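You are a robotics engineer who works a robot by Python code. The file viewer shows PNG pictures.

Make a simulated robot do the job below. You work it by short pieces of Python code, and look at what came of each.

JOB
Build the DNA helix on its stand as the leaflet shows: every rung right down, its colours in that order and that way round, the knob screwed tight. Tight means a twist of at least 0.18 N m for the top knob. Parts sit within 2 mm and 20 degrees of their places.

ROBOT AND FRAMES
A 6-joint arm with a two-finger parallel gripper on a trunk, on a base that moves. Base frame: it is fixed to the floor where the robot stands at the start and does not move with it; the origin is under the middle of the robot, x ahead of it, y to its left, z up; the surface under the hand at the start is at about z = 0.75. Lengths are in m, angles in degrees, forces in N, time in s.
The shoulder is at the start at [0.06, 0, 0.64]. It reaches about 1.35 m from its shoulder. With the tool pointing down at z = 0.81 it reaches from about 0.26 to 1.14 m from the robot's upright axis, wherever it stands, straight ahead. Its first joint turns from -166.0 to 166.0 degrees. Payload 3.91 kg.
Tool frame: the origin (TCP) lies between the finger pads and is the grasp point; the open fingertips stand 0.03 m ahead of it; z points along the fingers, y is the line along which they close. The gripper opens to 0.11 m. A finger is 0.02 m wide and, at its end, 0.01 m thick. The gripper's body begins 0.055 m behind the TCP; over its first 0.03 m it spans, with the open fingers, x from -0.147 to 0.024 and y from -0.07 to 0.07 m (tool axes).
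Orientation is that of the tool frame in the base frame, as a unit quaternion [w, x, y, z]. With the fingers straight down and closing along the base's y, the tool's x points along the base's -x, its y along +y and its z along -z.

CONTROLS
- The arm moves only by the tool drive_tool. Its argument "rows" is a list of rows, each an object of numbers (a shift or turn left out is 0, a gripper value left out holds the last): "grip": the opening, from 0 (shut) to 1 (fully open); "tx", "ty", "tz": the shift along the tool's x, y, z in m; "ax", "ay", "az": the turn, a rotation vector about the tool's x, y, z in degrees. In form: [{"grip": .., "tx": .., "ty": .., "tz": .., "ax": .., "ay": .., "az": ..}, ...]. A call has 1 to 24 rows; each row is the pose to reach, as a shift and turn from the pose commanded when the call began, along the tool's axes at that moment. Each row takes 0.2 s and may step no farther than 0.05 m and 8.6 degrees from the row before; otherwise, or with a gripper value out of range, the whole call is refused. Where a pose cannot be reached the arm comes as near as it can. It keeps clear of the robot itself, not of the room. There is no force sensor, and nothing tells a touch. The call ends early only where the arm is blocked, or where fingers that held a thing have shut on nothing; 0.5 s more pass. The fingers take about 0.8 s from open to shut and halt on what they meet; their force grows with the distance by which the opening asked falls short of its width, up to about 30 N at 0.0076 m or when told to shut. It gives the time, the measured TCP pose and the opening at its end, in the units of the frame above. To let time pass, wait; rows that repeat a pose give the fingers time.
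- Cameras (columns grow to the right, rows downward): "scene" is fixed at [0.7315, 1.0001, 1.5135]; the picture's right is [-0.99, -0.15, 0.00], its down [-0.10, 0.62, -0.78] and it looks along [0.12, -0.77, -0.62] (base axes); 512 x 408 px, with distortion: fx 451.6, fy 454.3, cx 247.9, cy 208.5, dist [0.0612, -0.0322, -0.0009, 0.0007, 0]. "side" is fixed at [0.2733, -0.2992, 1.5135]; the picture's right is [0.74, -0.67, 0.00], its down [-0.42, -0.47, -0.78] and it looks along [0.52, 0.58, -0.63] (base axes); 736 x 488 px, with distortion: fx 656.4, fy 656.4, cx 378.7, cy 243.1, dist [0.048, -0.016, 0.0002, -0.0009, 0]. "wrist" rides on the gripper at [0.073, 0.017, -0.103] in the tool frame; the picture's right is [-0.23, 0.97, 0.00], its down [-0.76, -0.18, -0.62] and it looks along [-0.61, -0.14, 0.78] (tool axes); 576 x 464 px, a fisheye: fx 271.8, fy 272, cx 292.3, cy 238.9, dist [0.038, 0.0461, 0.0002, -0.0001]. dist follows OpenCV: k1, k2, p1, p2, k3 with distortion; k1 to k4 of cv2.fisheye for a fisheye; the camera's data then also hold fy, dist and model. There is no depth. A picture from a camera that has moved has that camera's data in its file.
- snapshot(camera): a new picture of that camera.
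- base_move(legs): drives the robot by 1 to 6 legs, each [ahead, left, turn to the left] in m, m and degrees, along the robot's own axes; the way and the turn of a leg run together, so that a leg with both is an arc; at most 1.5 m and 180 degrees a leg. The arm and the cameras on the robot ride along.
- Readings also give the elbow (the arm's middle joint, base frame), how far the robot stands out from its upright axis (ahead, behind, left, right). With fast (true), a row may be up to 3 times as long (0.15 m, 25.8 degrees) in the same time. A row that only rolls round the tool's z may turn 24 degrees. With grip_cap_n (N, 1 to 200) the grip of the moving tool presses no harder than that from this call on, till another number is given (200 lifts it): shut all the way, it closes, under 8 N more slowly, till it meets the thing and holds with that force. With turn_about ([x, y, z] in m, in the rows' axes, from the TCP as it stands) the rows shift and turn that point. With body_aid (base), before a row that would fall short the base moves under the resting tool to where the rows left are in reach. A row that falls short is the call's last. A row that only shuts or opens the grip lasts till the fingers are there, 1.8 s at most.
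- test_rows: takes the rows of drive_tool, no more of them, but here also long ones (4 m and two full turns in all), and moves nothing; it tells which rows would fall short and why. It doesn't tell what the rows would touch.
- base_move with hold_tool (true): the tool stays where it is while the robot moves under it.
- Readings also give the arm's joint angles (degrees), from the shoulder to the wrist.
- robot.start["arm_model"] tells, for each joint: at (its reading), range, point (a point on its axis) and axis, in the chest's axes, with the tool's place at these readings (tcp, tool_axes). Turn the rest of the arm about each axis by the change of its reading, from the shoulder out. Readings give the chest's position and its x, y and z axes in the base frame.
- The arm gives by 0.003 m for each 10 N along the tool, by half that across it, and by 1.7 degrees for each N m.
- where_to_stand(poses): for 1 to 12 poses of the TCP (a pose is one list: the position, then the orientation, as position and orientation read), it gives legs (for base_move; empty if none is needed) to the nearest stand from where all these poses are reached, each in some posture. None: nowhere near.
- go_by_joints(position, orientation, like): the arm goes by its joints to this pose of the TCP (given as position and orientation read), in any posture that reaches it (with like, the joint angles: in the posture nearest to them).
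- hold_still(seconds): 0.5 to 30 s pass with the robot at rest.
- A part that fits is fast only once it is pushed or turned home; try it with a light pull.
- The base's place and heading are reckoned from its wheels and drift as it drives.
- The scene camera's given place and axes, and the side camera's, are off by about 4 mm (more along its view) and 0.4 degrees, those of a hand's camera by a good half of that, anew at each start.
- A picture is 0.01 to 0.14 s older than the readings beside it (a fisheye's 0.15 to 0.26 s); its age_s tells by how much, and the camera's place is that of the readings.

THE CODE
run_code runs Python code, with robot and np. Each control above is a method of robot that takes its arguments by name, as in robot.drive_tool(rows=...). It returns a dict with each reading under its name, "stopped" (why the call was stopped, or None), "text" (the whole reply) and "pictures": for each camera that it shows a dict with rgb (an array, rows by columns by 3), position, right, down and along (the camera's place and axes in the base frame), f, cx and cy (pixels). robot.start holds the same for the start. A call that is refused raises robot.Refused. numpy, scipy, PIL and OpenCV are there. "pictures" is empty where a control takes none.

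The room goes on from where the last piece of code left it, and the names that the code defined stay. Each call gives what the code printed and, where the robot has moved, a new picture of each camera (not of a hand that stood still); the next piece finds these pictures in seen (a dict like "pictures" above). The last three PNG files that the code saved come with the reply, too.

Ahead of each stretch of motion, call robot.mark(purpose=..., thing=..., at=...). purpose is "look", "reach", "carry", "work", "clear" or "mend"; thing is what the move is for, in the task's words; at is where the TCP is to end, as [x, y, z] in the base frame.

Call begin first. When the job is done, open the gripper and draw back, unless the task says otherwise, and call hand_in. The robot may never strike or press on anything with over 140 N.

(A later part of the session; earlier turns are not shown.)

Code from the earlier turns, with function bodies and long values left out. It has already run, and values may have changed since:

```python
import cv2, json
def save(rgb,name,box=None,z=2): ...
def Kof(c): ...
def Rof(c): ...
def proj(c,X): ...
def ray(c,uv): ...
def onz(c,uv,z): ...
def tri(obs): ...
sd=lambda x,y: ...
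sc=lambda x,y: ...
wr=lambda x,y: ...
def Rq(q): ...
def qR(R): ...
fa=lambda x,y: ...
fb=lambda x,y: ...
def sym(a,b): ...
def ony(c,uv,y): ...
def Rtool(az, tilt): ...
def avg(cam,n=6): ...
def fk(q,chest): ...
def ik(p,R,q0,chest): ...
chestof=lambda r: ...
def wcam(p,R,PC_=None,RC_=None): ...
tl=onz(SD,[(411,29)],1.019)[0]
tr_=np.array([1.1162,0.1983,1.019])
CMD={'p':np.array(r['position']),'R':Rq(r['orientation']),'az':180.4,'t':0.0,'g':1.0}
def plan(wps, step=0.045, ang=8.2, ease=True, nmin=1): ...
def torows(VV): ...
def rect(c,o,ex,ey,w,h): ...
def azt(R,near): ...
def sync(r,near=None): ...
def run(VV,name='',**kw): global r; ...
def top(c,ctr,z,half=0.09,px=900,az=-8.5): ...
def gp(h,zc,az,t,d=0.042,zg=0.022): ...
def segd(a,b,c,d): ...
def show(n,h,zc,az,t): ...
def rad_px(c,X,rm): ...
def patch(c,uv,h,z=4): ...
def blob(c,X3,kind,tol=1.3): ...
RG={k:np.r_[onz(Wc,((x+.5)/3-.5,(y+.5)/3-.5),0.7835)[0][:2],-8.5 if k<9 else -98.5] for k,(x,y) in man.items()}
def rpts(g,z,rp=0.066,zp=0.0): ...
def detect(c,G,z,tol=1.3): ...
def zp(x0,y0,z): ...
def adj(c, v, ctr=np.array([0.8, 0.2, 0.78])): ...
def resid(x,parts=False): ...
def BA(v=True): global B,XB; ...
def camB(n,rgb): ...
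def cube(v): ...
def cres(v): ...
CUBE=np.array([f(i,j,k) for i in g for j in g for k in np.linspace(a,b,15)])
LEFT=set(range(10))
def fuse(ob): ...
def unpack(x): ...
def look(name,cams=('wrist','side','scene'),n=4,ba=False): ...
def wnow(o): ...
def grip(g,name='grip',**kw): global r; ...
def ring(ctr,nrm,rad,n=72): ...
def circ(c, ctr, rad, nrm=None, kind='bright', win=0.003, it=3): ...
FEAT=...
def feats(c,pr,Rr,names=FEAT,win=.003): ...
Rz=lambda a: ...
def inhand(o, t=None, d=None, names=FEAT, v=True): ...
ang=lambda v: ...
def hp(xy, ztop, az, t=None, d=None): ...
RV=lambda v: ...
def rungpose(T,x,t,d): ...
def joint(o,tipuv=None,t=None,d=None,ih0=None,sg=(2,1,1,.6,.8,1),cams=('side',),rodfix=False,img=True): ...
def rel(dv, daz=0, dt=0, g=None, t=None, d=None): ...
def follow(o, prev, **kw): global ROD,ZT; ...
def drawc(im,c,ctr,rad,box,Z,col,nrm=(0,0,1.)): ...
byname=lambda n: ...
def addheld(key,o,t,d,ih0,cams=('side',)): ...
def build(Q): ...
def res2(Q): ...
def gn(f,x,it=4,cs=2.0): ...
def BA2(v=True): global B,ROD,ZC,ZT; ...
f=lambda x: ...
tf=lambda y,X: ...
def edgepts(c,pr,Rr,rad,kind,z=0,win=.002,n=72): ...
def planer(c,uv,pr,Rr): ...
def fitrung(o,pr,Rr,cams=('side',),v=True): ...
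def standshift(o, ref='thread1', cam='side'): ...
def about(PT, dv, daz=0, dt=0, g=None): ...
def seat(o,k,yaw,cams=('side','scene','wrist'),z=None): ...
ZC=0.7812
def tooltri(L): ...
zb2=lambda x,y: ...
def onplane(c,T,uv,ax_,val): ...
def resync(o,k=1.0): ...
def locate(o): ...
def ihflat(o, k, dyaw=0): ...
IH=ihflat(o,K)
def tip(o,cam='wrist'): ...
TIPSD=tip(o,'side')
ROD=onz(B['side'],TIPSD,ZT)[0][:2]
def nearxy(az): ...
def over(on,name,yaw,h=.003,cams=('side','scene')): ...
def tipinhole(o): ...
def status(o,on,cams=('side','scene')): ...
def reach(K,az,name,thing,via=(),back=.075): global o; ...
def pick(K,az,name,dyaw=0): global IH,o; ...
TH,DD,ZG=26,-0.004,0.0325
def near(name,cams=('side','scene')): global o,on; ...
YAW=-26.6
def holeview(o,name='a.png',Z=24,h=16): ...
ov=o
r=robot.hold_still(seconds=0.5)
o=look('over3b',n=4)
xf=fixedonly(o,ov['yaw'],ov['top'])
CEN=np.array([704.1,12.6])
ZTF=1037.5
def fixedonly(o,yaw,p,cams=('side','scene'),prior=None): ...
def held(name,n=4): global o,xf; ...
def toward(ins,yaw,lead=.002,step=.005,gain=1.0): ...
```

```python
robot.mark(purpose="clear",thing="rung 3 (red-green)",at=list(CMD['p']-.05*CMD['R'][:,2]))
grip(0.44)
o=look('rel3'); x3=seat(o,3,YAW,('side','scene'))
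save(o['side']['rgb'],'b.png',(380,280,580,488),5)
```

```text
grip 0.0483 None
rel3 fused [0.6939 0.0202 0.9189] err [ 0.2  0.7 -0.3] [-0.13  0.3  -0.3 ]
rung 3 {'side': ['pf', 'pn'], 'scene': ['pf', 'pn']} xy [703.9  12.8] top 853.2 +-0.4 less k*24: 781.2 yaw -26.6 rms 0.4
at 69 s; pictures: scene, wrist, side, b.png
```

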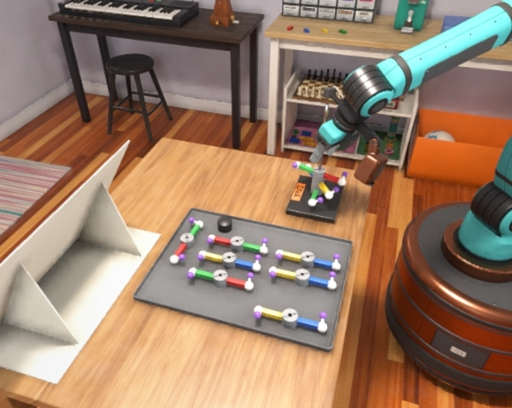

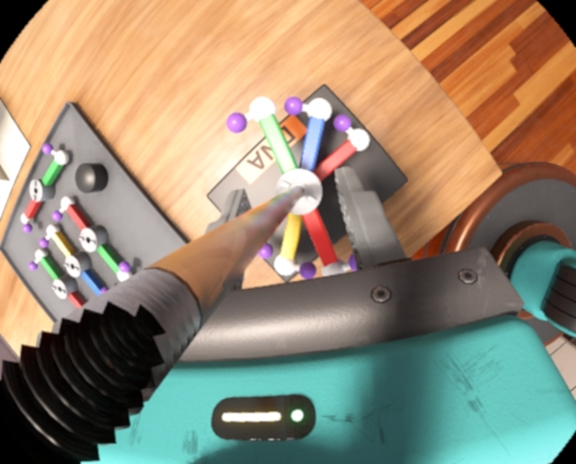

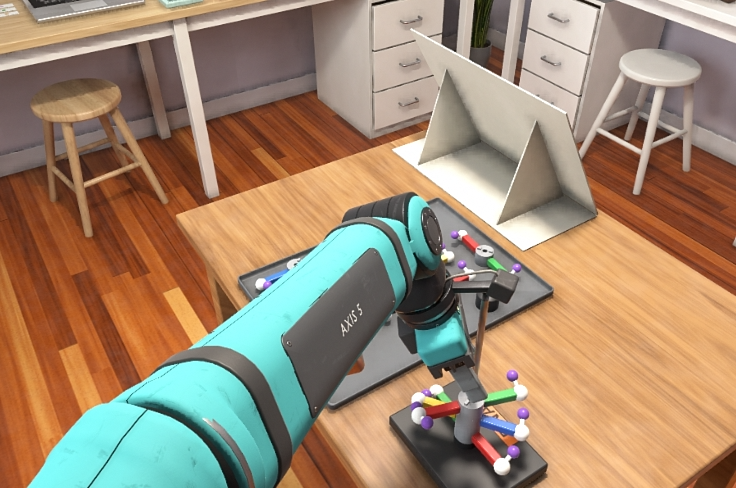

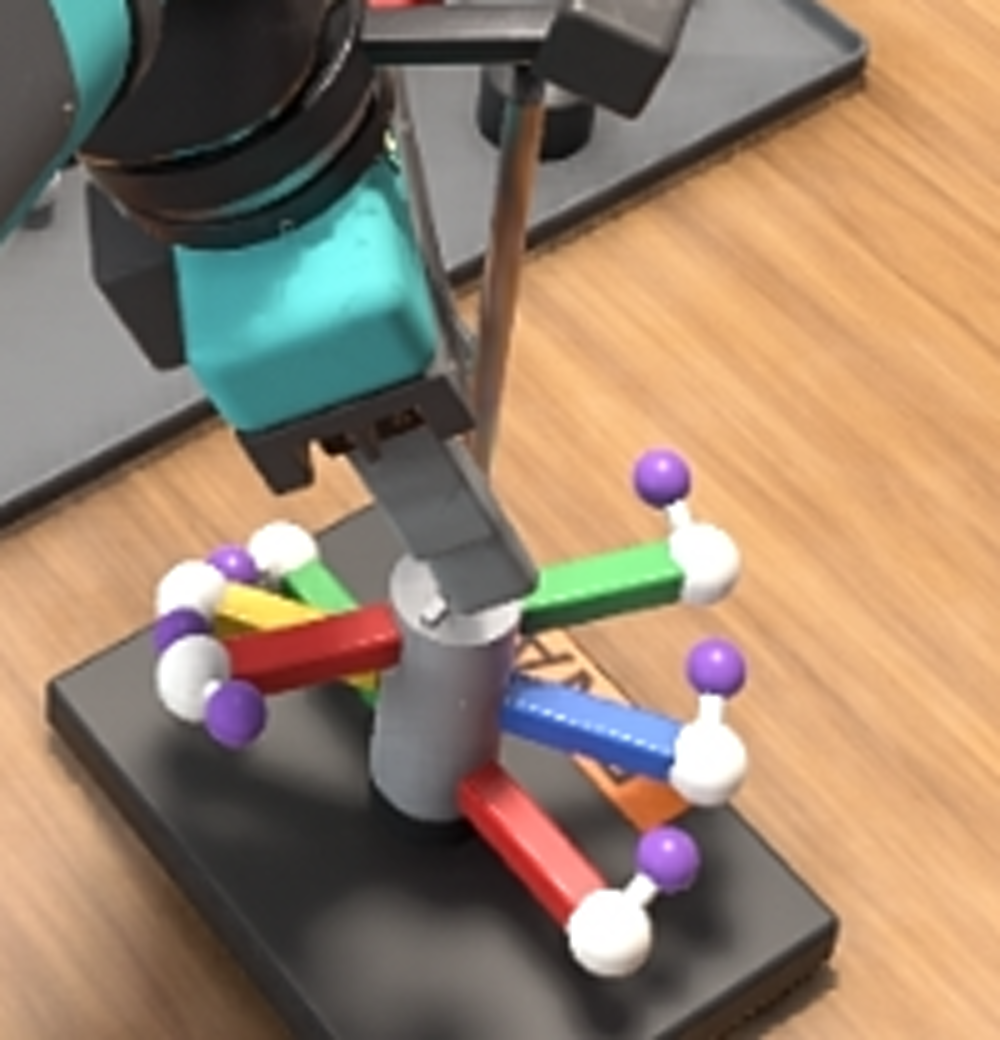

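```python
def slowend(VV):
    # finer last steps
    return np.vstack([VV[:-1],VV[-2]+(VV[-1]-VV[-2])*.75,VV[-1]])
def fetch(K,az,name,thing,dyaw,via=(),back=.075):
    global o,IH
    resync(o,.5); CMD['p']=CMD['p']+.5*(o['T'][0]-CMD['p'])
    g=hp(RG[K],B['z']+.001,az)[0]; zt=Rtool(az,TH)[:,2]
    W=[(CMD['p']-back*CMD['R'][:,2],CMD['az'],CMD['t'])]+list(via)+[(g-.06*zt,az,TH,.44),(g-.03*zt,az,TH),(g,az,TH)]
    VV=slowend(plan(W,step=.04)); robot.mark(purpose="reach",thing=thing,at=list(g)); print(len(VV),'rows')
    run(VV,'down'+name); grip(0); LEFT.discard(K)
    o=look('grip'+name); IH=ihflat(o,K,dyaw)
TH,DD,ZG=39,0.0,0.027; K=1; AZ=RG[K][2]-15
fetch(K,AZ,'4',"rung 4 (blue-yellow)",15,via=[([0.63,0.15,0.96],-31,33)],back=.06)
save(o['wrist']['rgb'],'a.png',(180,40,420,290),3)
```

```text
14 rows
down4 t 72.5 pos [0.6955, 0.2642, 0.7873] err mm [ 1.6 -2.8  0. ] deg [ 0.01 -0.24  0.02] w 0.0483 q [-28.2, 14.0, 0.0, 108.4, -47.7, 54.8, -79.6]
grip 0.03 None
grip4 fused [0.6946 0.2648 0.7869] err [ 0.7 -2.1 -0.4] [-0.17 -0.21 -0.06]
locate 9 [0.75 0.09 0.53 0.14 0.11 0.  ] rms 0.71
hub(289.6,195.2|0.7) hole(289.5,195.0|1.0) pf(210.8,115.0|1.0) wf(245.3,103.2|0.5) ih [-1.68  0.27 -1.17  0.    0.11 15.2 ] rms 0.6
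at 74 s; pictures: scene, wrist, side, a.png
```

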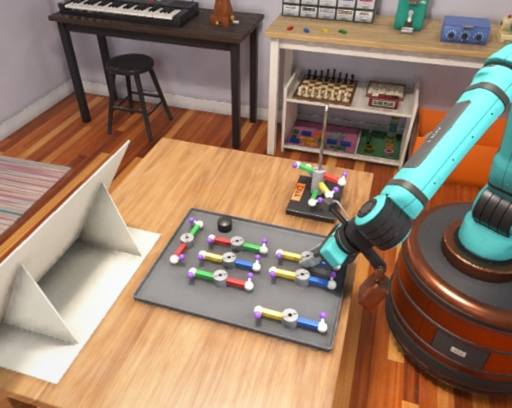

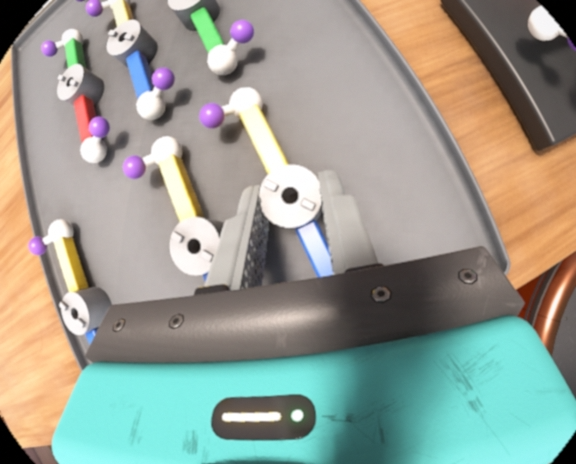

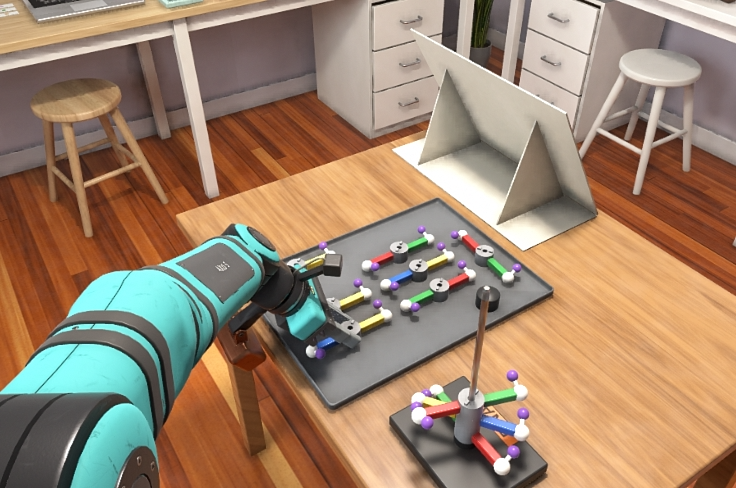

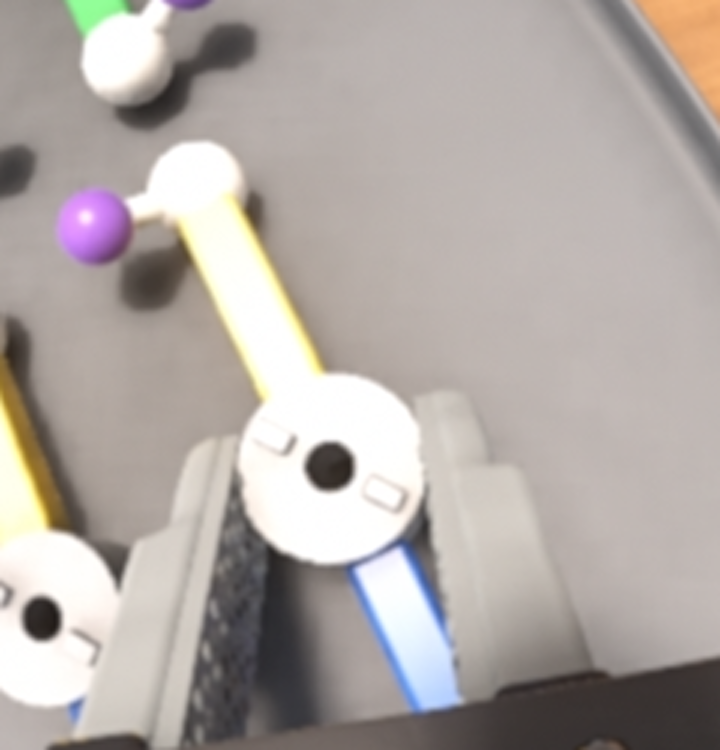

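```python
def carry(K,az0,YAW,name,thing,k,via):
    A=YAW-IH[5]; xy=CEN*1e-3-(Rz(A)@np.r_[IH[:2],0])[:2]*1e-3; z=(ZTF+24-IH[2])*1e-3
    robot.mark(purpose="carry",thing=thing,at=list(hp(xy,ZC+.024*k,A)[0]))
    W=[hp(RG[K],B['z']+.06,az0)]+[hp(v[:2],v[2],az0+(A-az0)*v[3]) for v in via]+[hp(xy+[0,.012],z+.014,A),hp(xy,z+.007,A)]
    VV=slowend(plan(W)); print(len(VV),'rows'); run(VV,'over'+name); held('over'+name); resync(o,.5)
def ready(): return o['nf']>=3 and np.abs(xf[:2]-CEN).max()<6
YAW=9.4
carry(K,AZ,YAW,'4',"rung 4 (blue-yellow)",4,[(0.705,0.17,1.0,.6),(0.704,0.08,1.08,.95)])
assert ready()
run(toward(17,YAW,lead=.003,step=.005),'thread4'); held('thread4')
save(o['wrist']['rgb'],'a.png',(250,160,330,240),8)
```

```text
13 rows
over4 t 76.7 pos [0.6877, 0.0127, 1.0788] err mm [-1.1 -1.2  0.1] deg [-0.05 -0.19  0.07] w 0.03 q [-6.8, -11.3, 0.0, 105.2, -25.7, 54.8, -137.0]
over4 fused [0.6881 0.0131 1.079 ] err [-0.7 -0.8  0.3] [-0.03 -0.16  0.09]
over4 {'side': ['pf', 'pn'], 'scene': ['pf']} off [ 0.82 -1.38] top 1067.7 inserted -6.2 yaw 9.12 res [ 0.1 -0.2 -0.   0.1  0.1  0.1] vs reading [ 1.5 -0.6 -1.1 -0.4]
thread4 t 78.2 pos [0.6882, 0.0142, 1.0567] err mm [ 0.2 -1.   1.3] deg [-0.04 -0.11 -0.25] w 0.03 q [-7.0, -11.2, 0.0, 107.5, -26.6, 52.8, -135.3]
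thread4 fused [0.6884 0.0144 1.0567] err [ 0.4 -0.7  1.3] [-0.06 -0.05 -0.26]
thread4 {'side': ['pf', 'pn'], 'scene': ['pf']} off [0.38 0.8 ] top 1045.4 inserted 16.1 yaw 9.14 res [ 0.  -0.   0.  -0.   0.1  0. ] vs reading [ 0.8  0.2 -1.1 -0.3]
at 78 s; pictures: scene, wrist, side, a.png
```

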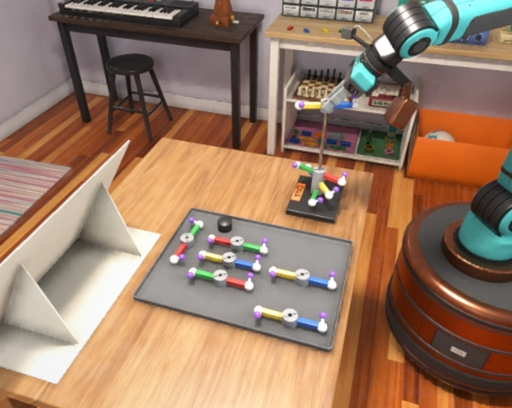

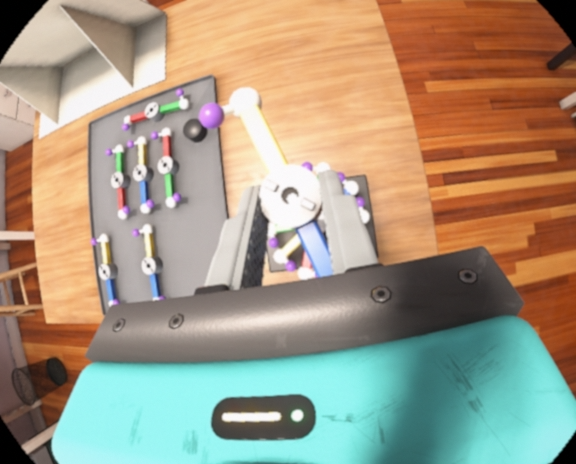

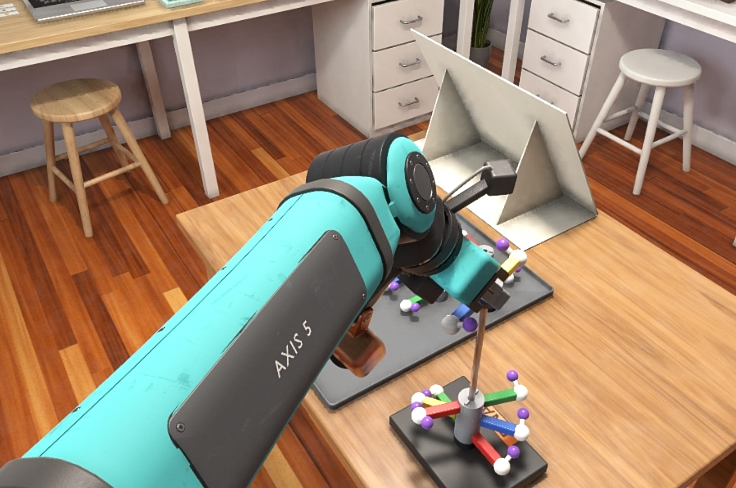

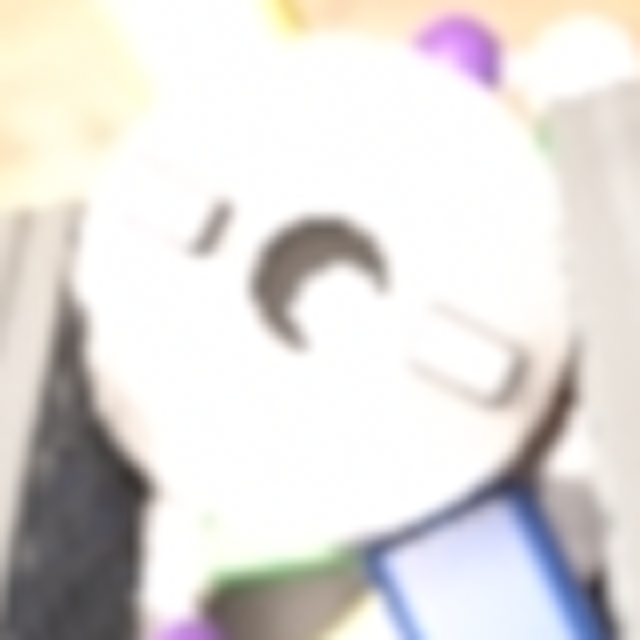

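```python
def passit(name,YAW):
    run(toward(25.5,YAW,step=.004),'pass'+name); held('pass'+name)
    save(o['wrist']['rgb'],'a.png',(250,160,330,240),8)
    assert ZTF+24-xf[2]>23.3,'caught'
def slide(name,YAW,k,thing,above=.0025):
    global o
    run(toward(ZTF+24-(ZC+.024*k+above)*1e3,YAW,lead=.01,step=.012),'slide'+name); held('slide'+name)
    assert xf[2]<(ZC+.024*k+above+.005)*1e3
    robot.mark(purpose="clear",thing=thing,at=list(CMD['p']-.06*CMD['R'][:,2]))
    grip(0.44); o=look('rel'+name); x=seat(o,k,YAW,('side','scene'))
    save(o['side']['rgb'],'b.png',(380,220,580,488),4); return x
xf[:2]=CEN+[.4,.35]
passit('4',YAW); x4=slide('4',YAW,4,"rung 4 (blue-yellow)")
```

```text
pass4 t 79.3 pos [0.6882, 0.0135, 1.0454] err mm [ 0.6 -1.2 -0.6] deg [-0.19  0.01 -0.08] w 0.03 q [-6.9, -11.2, 0.0, 108.4, -26.6, 51.8, -135.6]
pass4 fused [0.6885 0.0136 1.0457] err [ 0.9 -1.1 -0.3] [-0.15  0.04 -0.03]
pass4 {'side': ['pf', 'pn'], 'scene': ['pf']} off [0.41 0.98] top 1036.3 inserted 25.2 yaw 9.67 res [ 0.1 -0.1  0.  -0.   0.1  0.1] vs reading [ 0.7  1.1  0.8 -0.3]
slide4 t 82.6 pos [0.6878, 0.0129, 0.8902] err mm [ 0.6 -1.   0.8] deg [-0.09 -0.11  0.23] w 0.03 q [-6.8, -8.5, 0.0, 122.6, -35.6, 36.8, -123.2]
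slide4 fused [0.688  0.0127 0.8904] err [ 0.7 -1.1  1. ] [-0.01 -0.15  0.32]
slide4 {'side': ['pf', 'pn'], 'scene': ['pf']} off [-0.25 -0.57] top 879.8 inserted 181.7 yaw 9.56 res [-0.   0.2  0.1 -0.3  0.2  0.1] vs reading [ 0.6  0.4 -0.5 -0.5]
grip 0.0488 None
rel4 fused [0.6876 0.0125 0.8893] err [ 0.4 -1.3 -0. ] [-0.   -0.21 -0.2 ]
rung 4 {'side': ['pf', 'pn'], 'scene': ['pf']} xy [704.1  13.1] top 877.0 +-0.4 less k*24: 781.0 yaw 9.5 rms 0.6
at 83 s; pictures: scene, wrist, side, a.png, b.png
```

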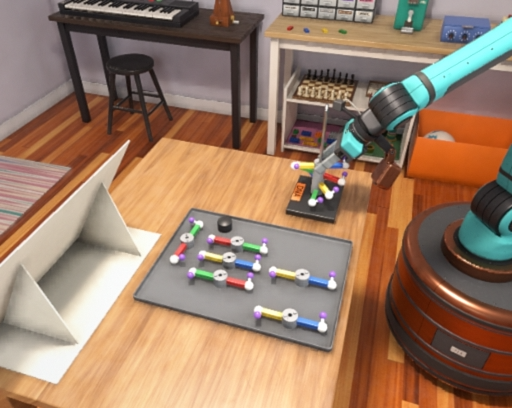

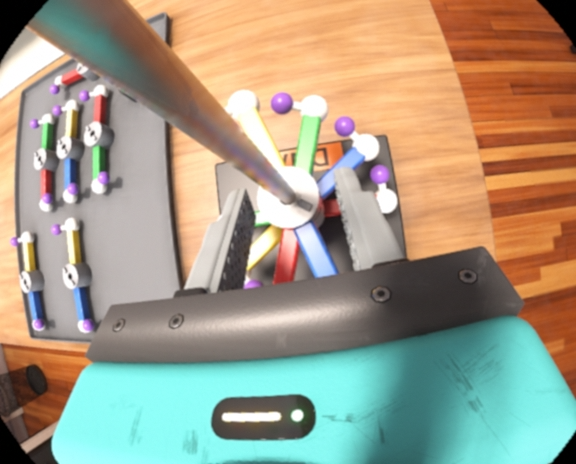

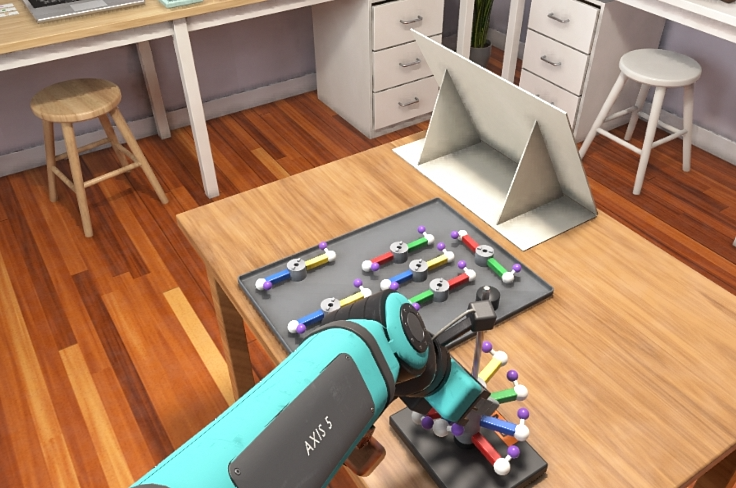

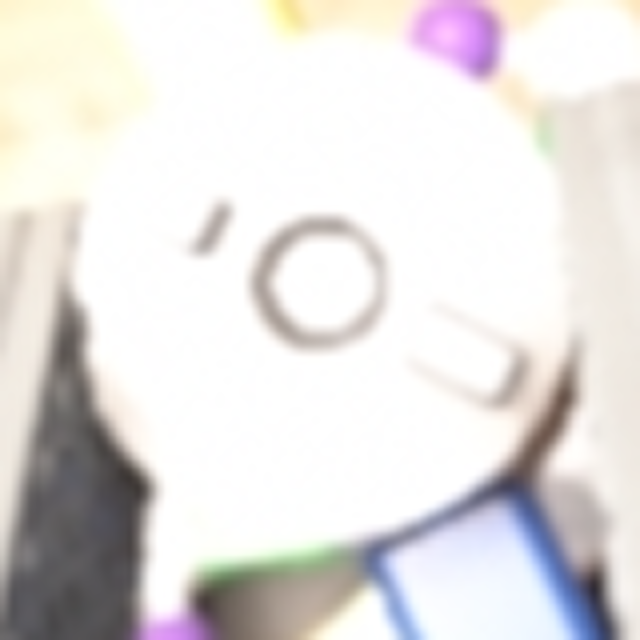

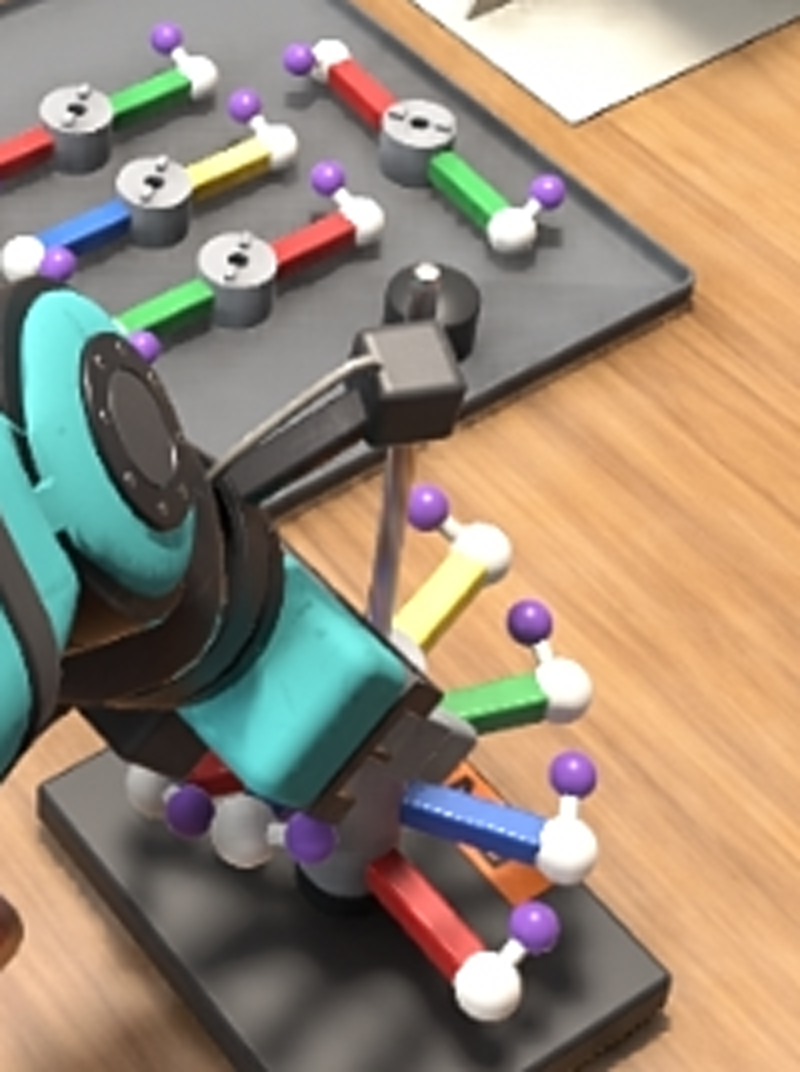

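```python
def boxpts(x,y,z,n=5): return np.array([[a,b,c] for a in np.linspace(*x,n) for b in np.linspace(*y,n) for c in np.linspace(*z,n)])
HAND=np.vstack([boxpts((-.024,.024),(-.048,.048),(-.1,-.055)),boxpts((-.147,-.1),(-.052,.022),(-.125,-.064)),boxpts((-.1,-.03),(-.01,.01),(-.145,-.12)),CUBE[::37],boxpts((-.01,.01),(-.04,.04),(-.055,.03))])
EAS=np.array([tr_+(tl-tr_)*a+np.array([-.03*b,0,-.26*b])+[0,.02,0] for a in np.linspace(0,1,30) for b in np.linspace(0,1,15)])
RODP=np.array([[.704,.0125,z] for z in np.linspace(.78,1.038,40)])
def clear(VV,k):
    q=r['joint angles']; ch=chestof(r); m=np.full(4,9.); Q=[]
    HEL=np.array([np.r_[ROD,ZC+.024*j]+Rz(-98.6+36*(j-1))@FEAT[n][0] for j in range(1,k+1) for n in('pf','pn','wf','wn')])
    for v in VV:
        R=Rtool(v[3],v[4]); q,_=ik(v[:3],R,q,ch); pts=fk(q,ch)[2]; Hn=v[:3]+HAND@R.T; Q.append(q)
        dm=lambda A,C:np.linalg.norm(A[:,None]-C[None],axis=2).min()
        m=np.minimum(m,[segd(pts[4],pts[5],RODP[0],RODP[-1])-.06,dm(Hn,RODP)-.004,dm(Hn,HEL)-.01,min(dm(Hn,EAS),dm(pts[5:6],EAS)-.07)])
    Q=np.array(Q); print('clearance forearm-rod, hand-rod, hand-helix, easel',m.round(3),'j5 max %.0f'%Q[:,5].max(),'j6',Q[:,6].min().round(),Q[:,6].max().round()); return m
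def fetch(K,az,name,thing,dyaw,via=(),back=.075,k=0):
    global o,IH
    resync(o,.5); CMD['p']=CMD['p']+.5*(o['T'][0]-CMD['p'])
    g=hp(RG[K],B['z']+.001,az)[0]; zt=Rtool(az,TH)[:,2]
    W=[(CMD['p']-back*CMD['R'][:,2],CMD['az'],CMD['t'])]+list(via)+[(g-.06*zt,az,TH,.44),(g-.03*zt,az,TH),(g,az,TH)]
    VV=slowend(plan(W,step=.04)); print(len(VV),'rows'); m=clear(VV,k); assert m[0]>.025 and m[1]>.003 and m[2]>.01 and m[3]>.02
    robot.mark(purpose="reach",thing=thing,at=list(g))
    run(VV,'down'+name); grip(0); LEFT.discard(K)
    o=look('grip'+name); IH=ihflat(o,K,dyaw)
print(tip(o,'side'),TIPSD)
TH,DD,ZG=25,-0.003,0.030; K=4; AZ=RG[K][2]-180+22
fetch(K,AZ,'5',"rung 5 (blue-yellow)",-22,via=[([0.645,0.20,0.96],-55,32),([0.745,0.41,0.885],-148,26)],back=.07,k=4)
save(o['wrist']['rgb'],'a.png',(180,40,420,290),3)
```

```text
tip side (array([0.704 , 0.0124, 1.0378]), np.float64(0.0030327890704267774), np.float64(1.0))
[486.3356 287.5726] [486.362  287.5831]
26 rows
clearance forearm-rod, hand-rod, hand-helix, easel [0.104 0.002 0.018 0.176] j5 max 110 j6 -124.0 30.0
Traceback (most recent call last):
  File "code61", line 25, in <module>
    fetch(K,AZ,'5',"rung 5 (blue-yellow)",-22,via=[([0.645,0.20,0.96],-55,32),([0.745,0.41,0.885],-148,26)],back=.07,k=4)
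    ~~~~~^^^^^^^^^^^^^^^^^^^^^^^^^^^^^^^^^^^^^^^^^^^^^^^^^^^^^^^^^^^^^^^^^^^^^^^^^^^^^^^^^^^^^^^^^^^^^^^^^^^^^^^^^^^^^^^^
  File "code61", line 19, in fetch
    VV=slowend(plan(W,step=.04)); print(len(VV),'rows'); m=clear(VV,k); assert m[0]>.025 and m[1]>.003 and m[2]>.01 and m[3]>.02
                                                                               ^^^^^^^^^^^^^^^^^^^^^^^^^^^^^^^^^^^^^^^^^^^^^^^^^
AssertionError
at 83 s; pictures: none, as the robot has not moved
```

```python
HAND=np.vstack([HAND[:-125],boxpts((-.01,.01),(.024,.039),(-.055,.03)),boxpts((-.01,.01),(-.039,-.024),(-.055,.03))])
def fetch(K,az,name,thing,dyaw,via=(),back=.075,k=0,sync_=True):
    global o,IH
    if sync_: resync(o,.5); CMD['p']=CMD['p']+.5*(o['T'][0]-CMD['p'])
    g=hp(RG[K],B['z']+.001,az)[0]; zt=Rtool(az,TH)[:,2]
    W=[(CMD['p']-back*CMD['R'][:,2],CMD['az'],CMD['t'])]+list(via)+[(g-.045*zt,az,TH,.44),(g-.025*zt,az,TH),(g,az,TH)]
    VV=plan(W,step=.045,ang=8.5); print(len(VV),'rows'); m=clear(VV,k); assert m[0]>.025 and m[1]>.003 and m[2]>.01 and m[3]>.02
    robot.mark(purpose="reach",thing=thing,at=list(g))
    run(VV,'down'+name); grip(0); LEFT.discard(K)
    o=look('grip'+name); IH=ihflat(o,K,dyaw)
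fetch(K,AZ,'5',"rung 5 (blue-yellow)",-22,via=[([0.645,0.20,0.96],-55,32),([0.745,0.41,0.885],-148,26)],back=.07,k=4,sync_=False)
save(o['wrist']['rgb'],'a.png',(180,40,420,290),3)
```

```text
23 rows
clearance forearm-rod, hand-rod, hand-helix, easel [0.106 0.019 0.018 0.178] j5 max 111 j6 -124.0 29.0
down5 t 88.3 pos [0.7418, 0.435, 0.7964] err mm [ 0.1 -0.4  2.9] deg [-0.08  0.26  0.15] w 0.0488 q [-22.2, 38.4, 0.0, 65.6, 12.3, 97.6, 28.8]
grip 0.029 None
grip5 fused [0.7407 0.4355 0.7957] err [-1.   0.1  2.2] [-0.02  0.21  0.13]
locate 5 [-1.86 -0.56 -0.67  0.06  0.04  0.  ] rms 0.82
hub(292.8,204.9|0.6) hole(292.5,204.9|1.0) pf(276.5,79.4|1.0) wf(315.4,85.9|0.7) ih [ -2.86   0.19  -2.56   0.05   0.25 -22.39] rms 1.1
at 89 s; pictures: scene, wrist, side, a.png
```

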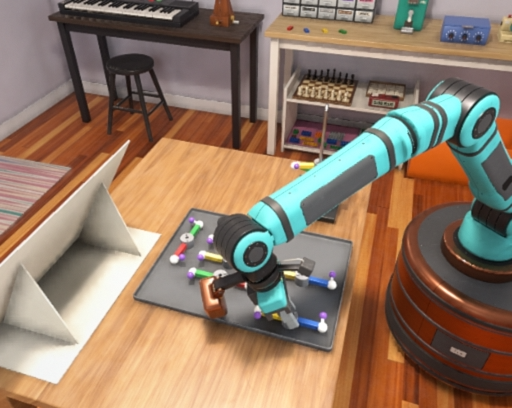

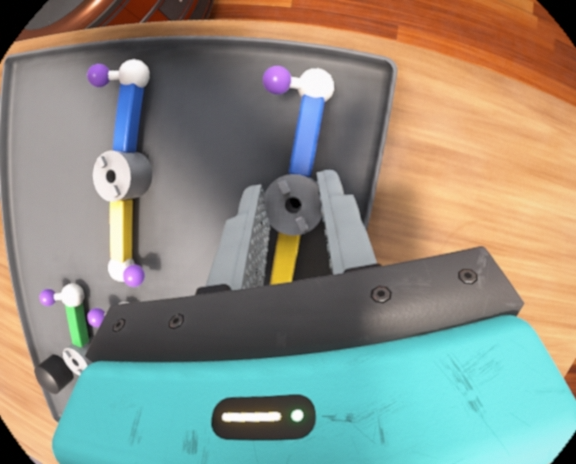

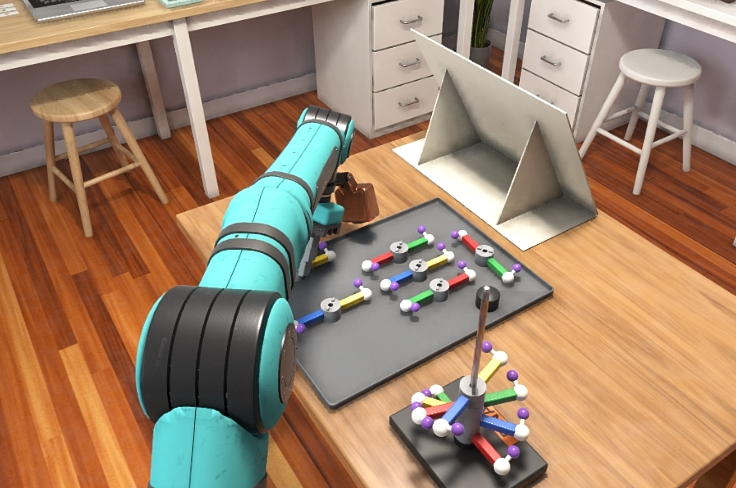

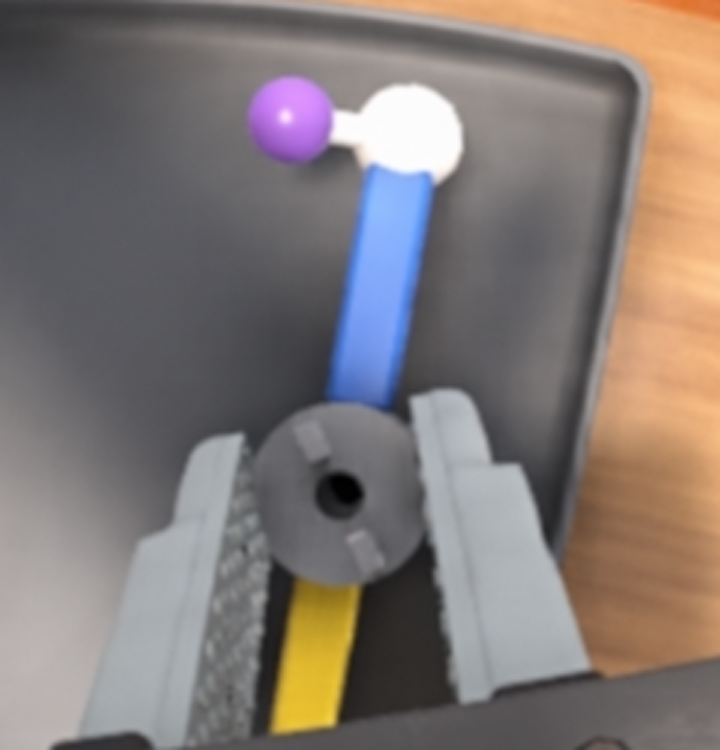

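```python
YAW=-134.6
carry(K,AZ,YAW,'5',"rung 5 (blue-yellow)",5,[(0.71,0.25,0.985,.75),(0.704,0.115,1.08,1.0)])
save(o['side']['rgb'],'b.png',(380,180,580,380),4); save(o['scene']['rgb'],'c.png',(270,50,390,150),8)
assert ready()
run(toward(17,YAW,lead=.003,step=.005),'thread5'); held('thread5')
save(o['wrist']['rgb'],'a.png',(250,160,330,240),8)
```

```text
16 rows
over5 t 92.7 pos [0.7056, 0.0193, 1.0869] err mm [-0.9  0.3  0.6] deg [ 0.07 -0.19 -0.05] w 0.029 q [-5.1, 7.5, 0.0, 81.6, -17.2, 109.1, -44.2]
over5 fused [0.7063 0.0196 1.0871] err [-0.2  0.6  0.9] [ 0.03 -0.13 -0.07]
over5 {'side': ['pf'], 'scene': []} off [-0.18  0.02] top 1069.1 inserted -7.6 yaw -134.64 res [-0. -0.] vs reading [ 0.  -0.6 -0.3  0. ]
Traceback (most recent call last):
  File "code63", line 5, in <module>
    assert ready()
           ~~~~~^^
AssertionError
at 93 s; pictures: scene, wrist, side, b.png, c.png
```

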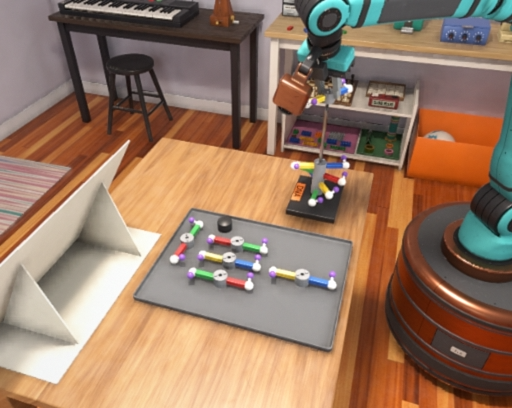

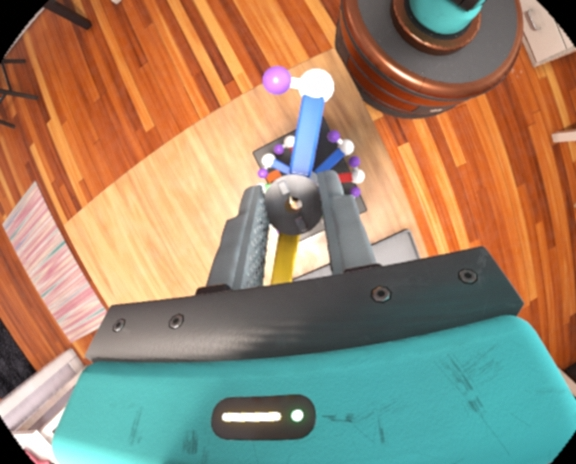

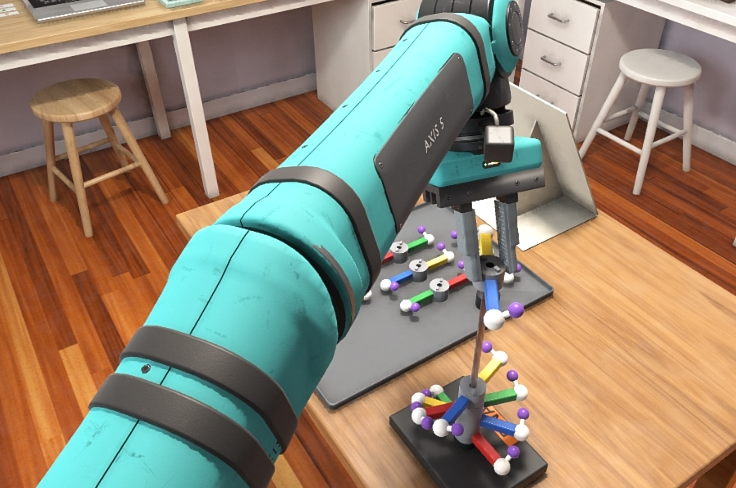

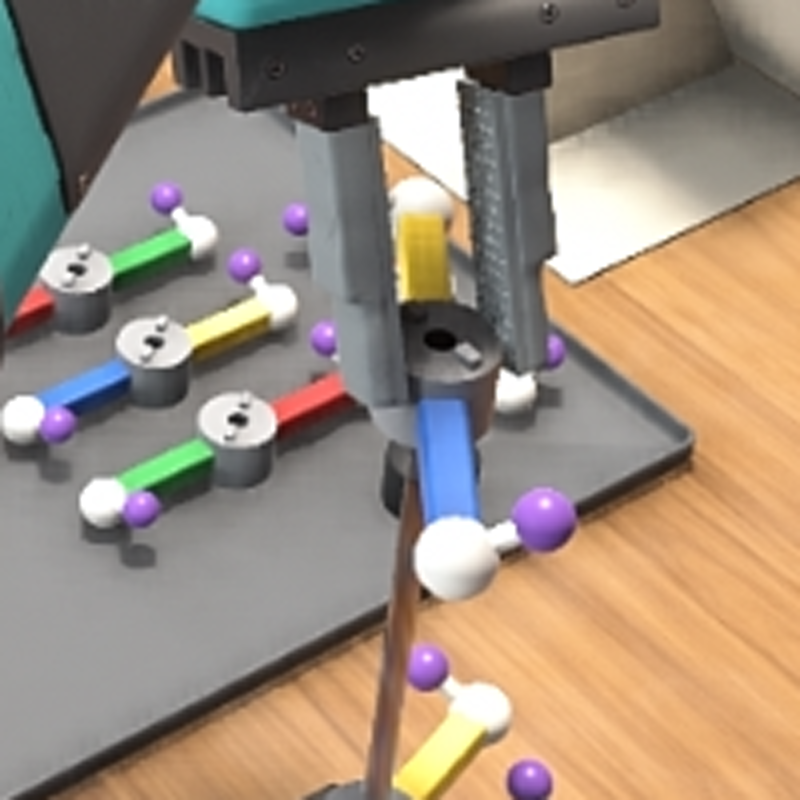

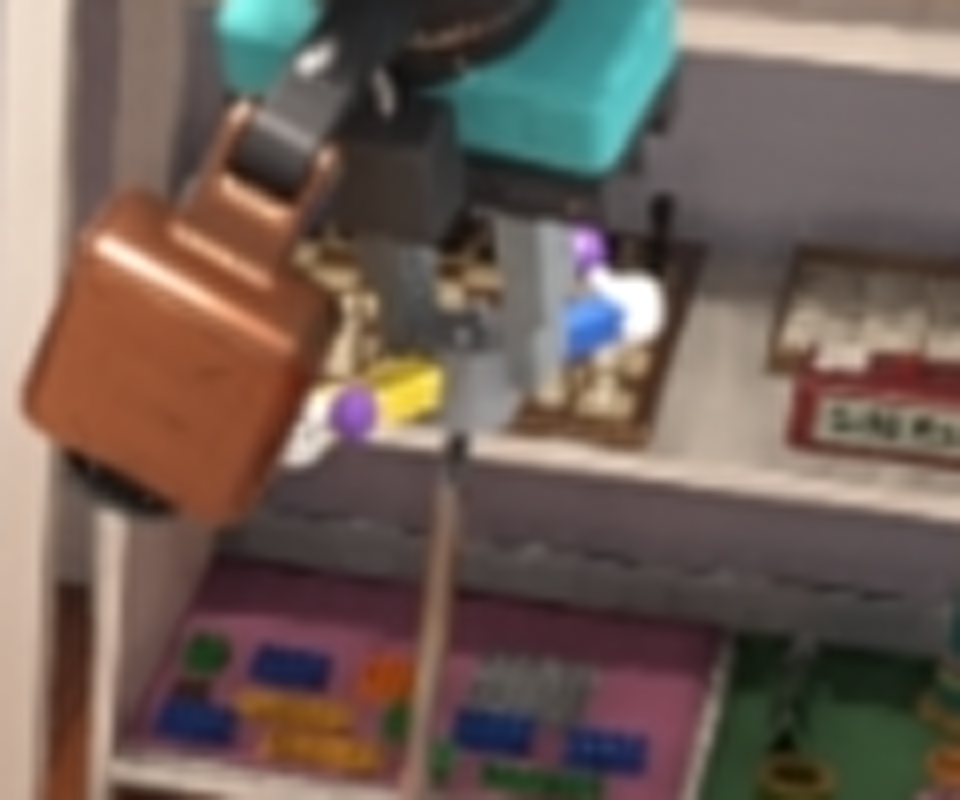

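```python
RN={'pf':(.0071,.0011,.2),'pn':(.0071,.0011,.2),'hole':(.0043,.0006,.25),'wf':(.0101,.0006,.5),'wn':(.0101,.0006,.5)}
def fixedonly(o,yaw,p,cams=('side','scene')):
    x=np.r_[np.array(p)*1e3,yaw]; x0=x.copy(); CS={n:camB(n,o[n]['rgb']) for n in cams}
    for _ in range(2):
        Fs={n:{a:b for a,b in feats(c,x[:3]*1e-3,Rz(x[3]),list(RN) if n=='side' else ['pf','pn'],.004).items() if b[2]>.6 and abs(b[1]-RN[a][0])<RN[a][1]} for n,c in CS.items()}
        f=lambda x:np.concatenate([(x-x0-[.8,0,-.6,0])/[1.2,1.2,1.2,.6]]+[(proj(CS[n],x[:3]*1e-3+Rz(x[3])@FEAT[a][0]+[0,0,B['zp']])[0]-b[0])*b[2]**2/RN[a][2] for n,F in Fs.items() for a,b in F.items()])
        x,sv=gn(f,x)
    print(o['name'],{n:list(F) for n,F in Fs.items()},'off',(x[:2]-CEN).round(2),'+-',sv[:2].round(2),'top %.1f'%x[2],'inserted %.1f'%(ZTF+24-x[2]),'yaw %.2f'%x[3],'res',f(x)[4:].round(1),'vs reading',(x-x0).round(1)); o['fx']=x; o['nf']=sum(len(F) for F in Fs.values()); return x
def holeview(o,name='a.png',Z=24,h=16):
    c=wnow(o); pr,Rr=rungpose(o['T'],IH,TH,DD); tp=pr-[0,0,(o['fx'][2]-ZTF)*1e-3]; u=proj(c,pr)[0].round().astype(int); box=(u[0]-h,u[1]-h,u[0]+h,u[1]+h)
    im=cv2.resize(np.ascontiguousarray(o['wrist']['rgb'][box[1]:box[3],box[0]:box[2]]),None,fx=Z,fy=Z,interpolation=cv2.INTER_CUBIC); im2=im.copy()
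    drawc(im,c,pr,.0044,box,Z,(0,0,255)); drawc(im,c,tp,.003,box,Z,(255,0,0)); drawc(im,c,tp,.004,box,Z,(255,160,0)); save(np.hstack([im,im2]),name,z=1)
    f=circ(c,tp,.003,[0,0,1],'bright',.0012)
    if f is not None: print('hub - tip seen mm',((tp-f[0])[:2]*1e3).round(2),'r %.1f q %.2f'%(f[1]*1e3,f[2])); return (tp-f[0])[:2]*1e3,f[1],f[2]
pr,Rr=rungpose(o['T'],IH,TH,DD); xf=fixedonly(o,ang(Rr[:,0]),pr); holeview(o)
```

```text
over5 {'side': ['pf', 'hole', 'wf'], 'scene': ['pf', 'pn']} off [0.24 0.11] +- [0.26 0.24] top 1068.8 inserted -7.3 yaw -134.79 res [ 0.2 -0.3 -0.4  0.5 -1.   0.5 -1.2  0.9 -0.2 -0.8] vs reading [ 0.5 -0.5 -0.6 -0.1]
hub - tip seen mm [-2.41 -1.7 ] r 3.8 q 0.53
at 93 s; pictures: a.png
```

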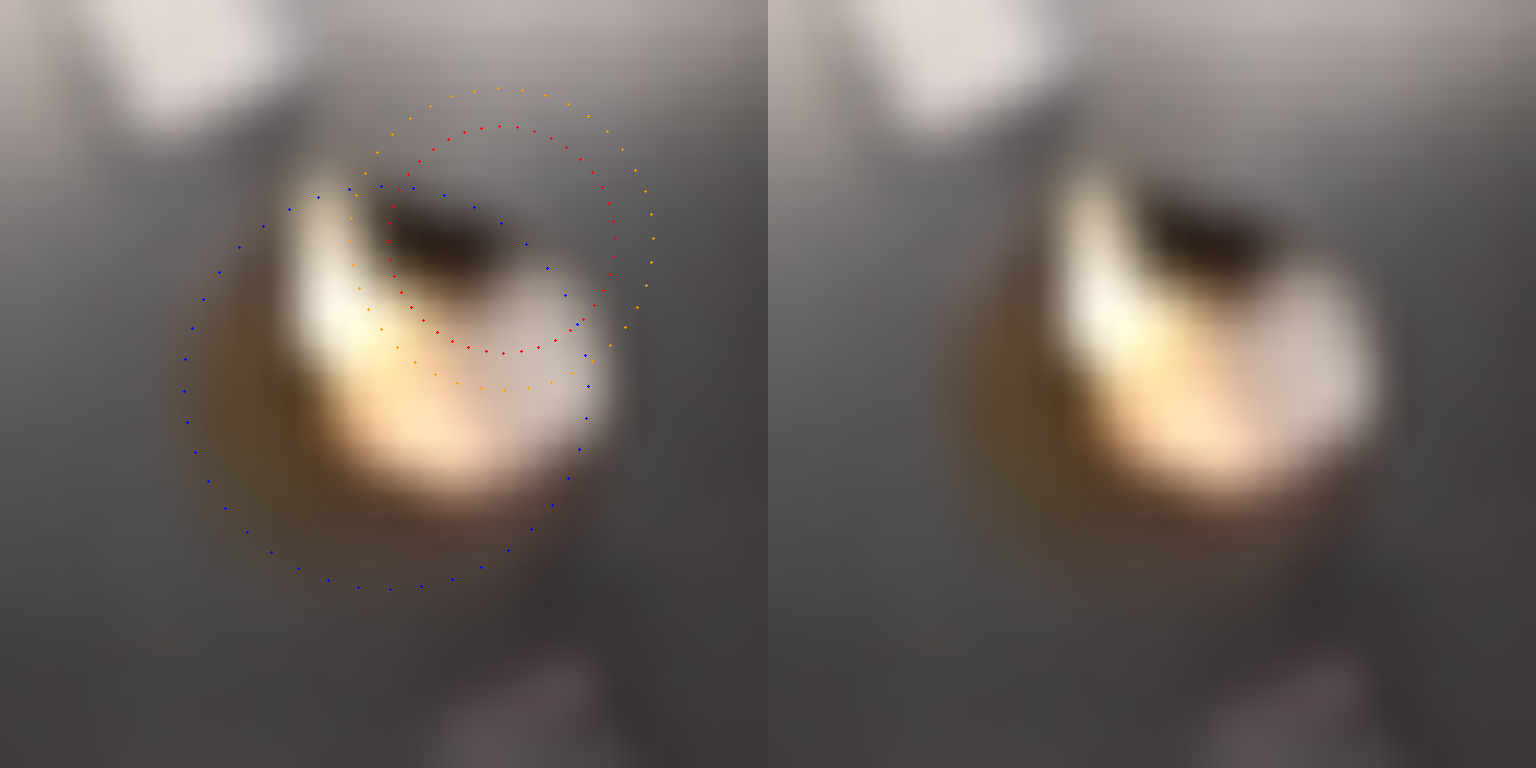

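```python
run(toward(17,YAW,lead=.003,step=.005),'thread5'); held('thread5'); holeview(o)
```

```text
thread5 t 94.4 pos [0.7055, 0.0187, 1.0628] err mm [-0.7 -0.2  0.9] deg [-0.    0.02  0.25] w 0.029 q [-5.1, 7.2, 0.0, 84.5, -17.1, 106.5, -43.8]
thread5 fused [0.706  0.0193 1.063 ] err [-0.3  0.4  1.1] [-0.04 -0.02  0.25]
thread5 {'side': ['pf', 'hole', 'wf'], 'scene': ['pn']} off [0.13 0.12] +- [0.27 0.25] top 1044.7 inserted 16.8 yaw -134.30 res [ 0.5 -0.2 -0.9  0.4 -1.   0.4 -0.6 -0.4] vs reading [ 0.6 -0.2 -0.6 -0.1]
hub - tip seen mm [-0.14 -0.56] r 2.6 q 0.68
at 94 s; pictures: scene, wrist, side, a.png
```

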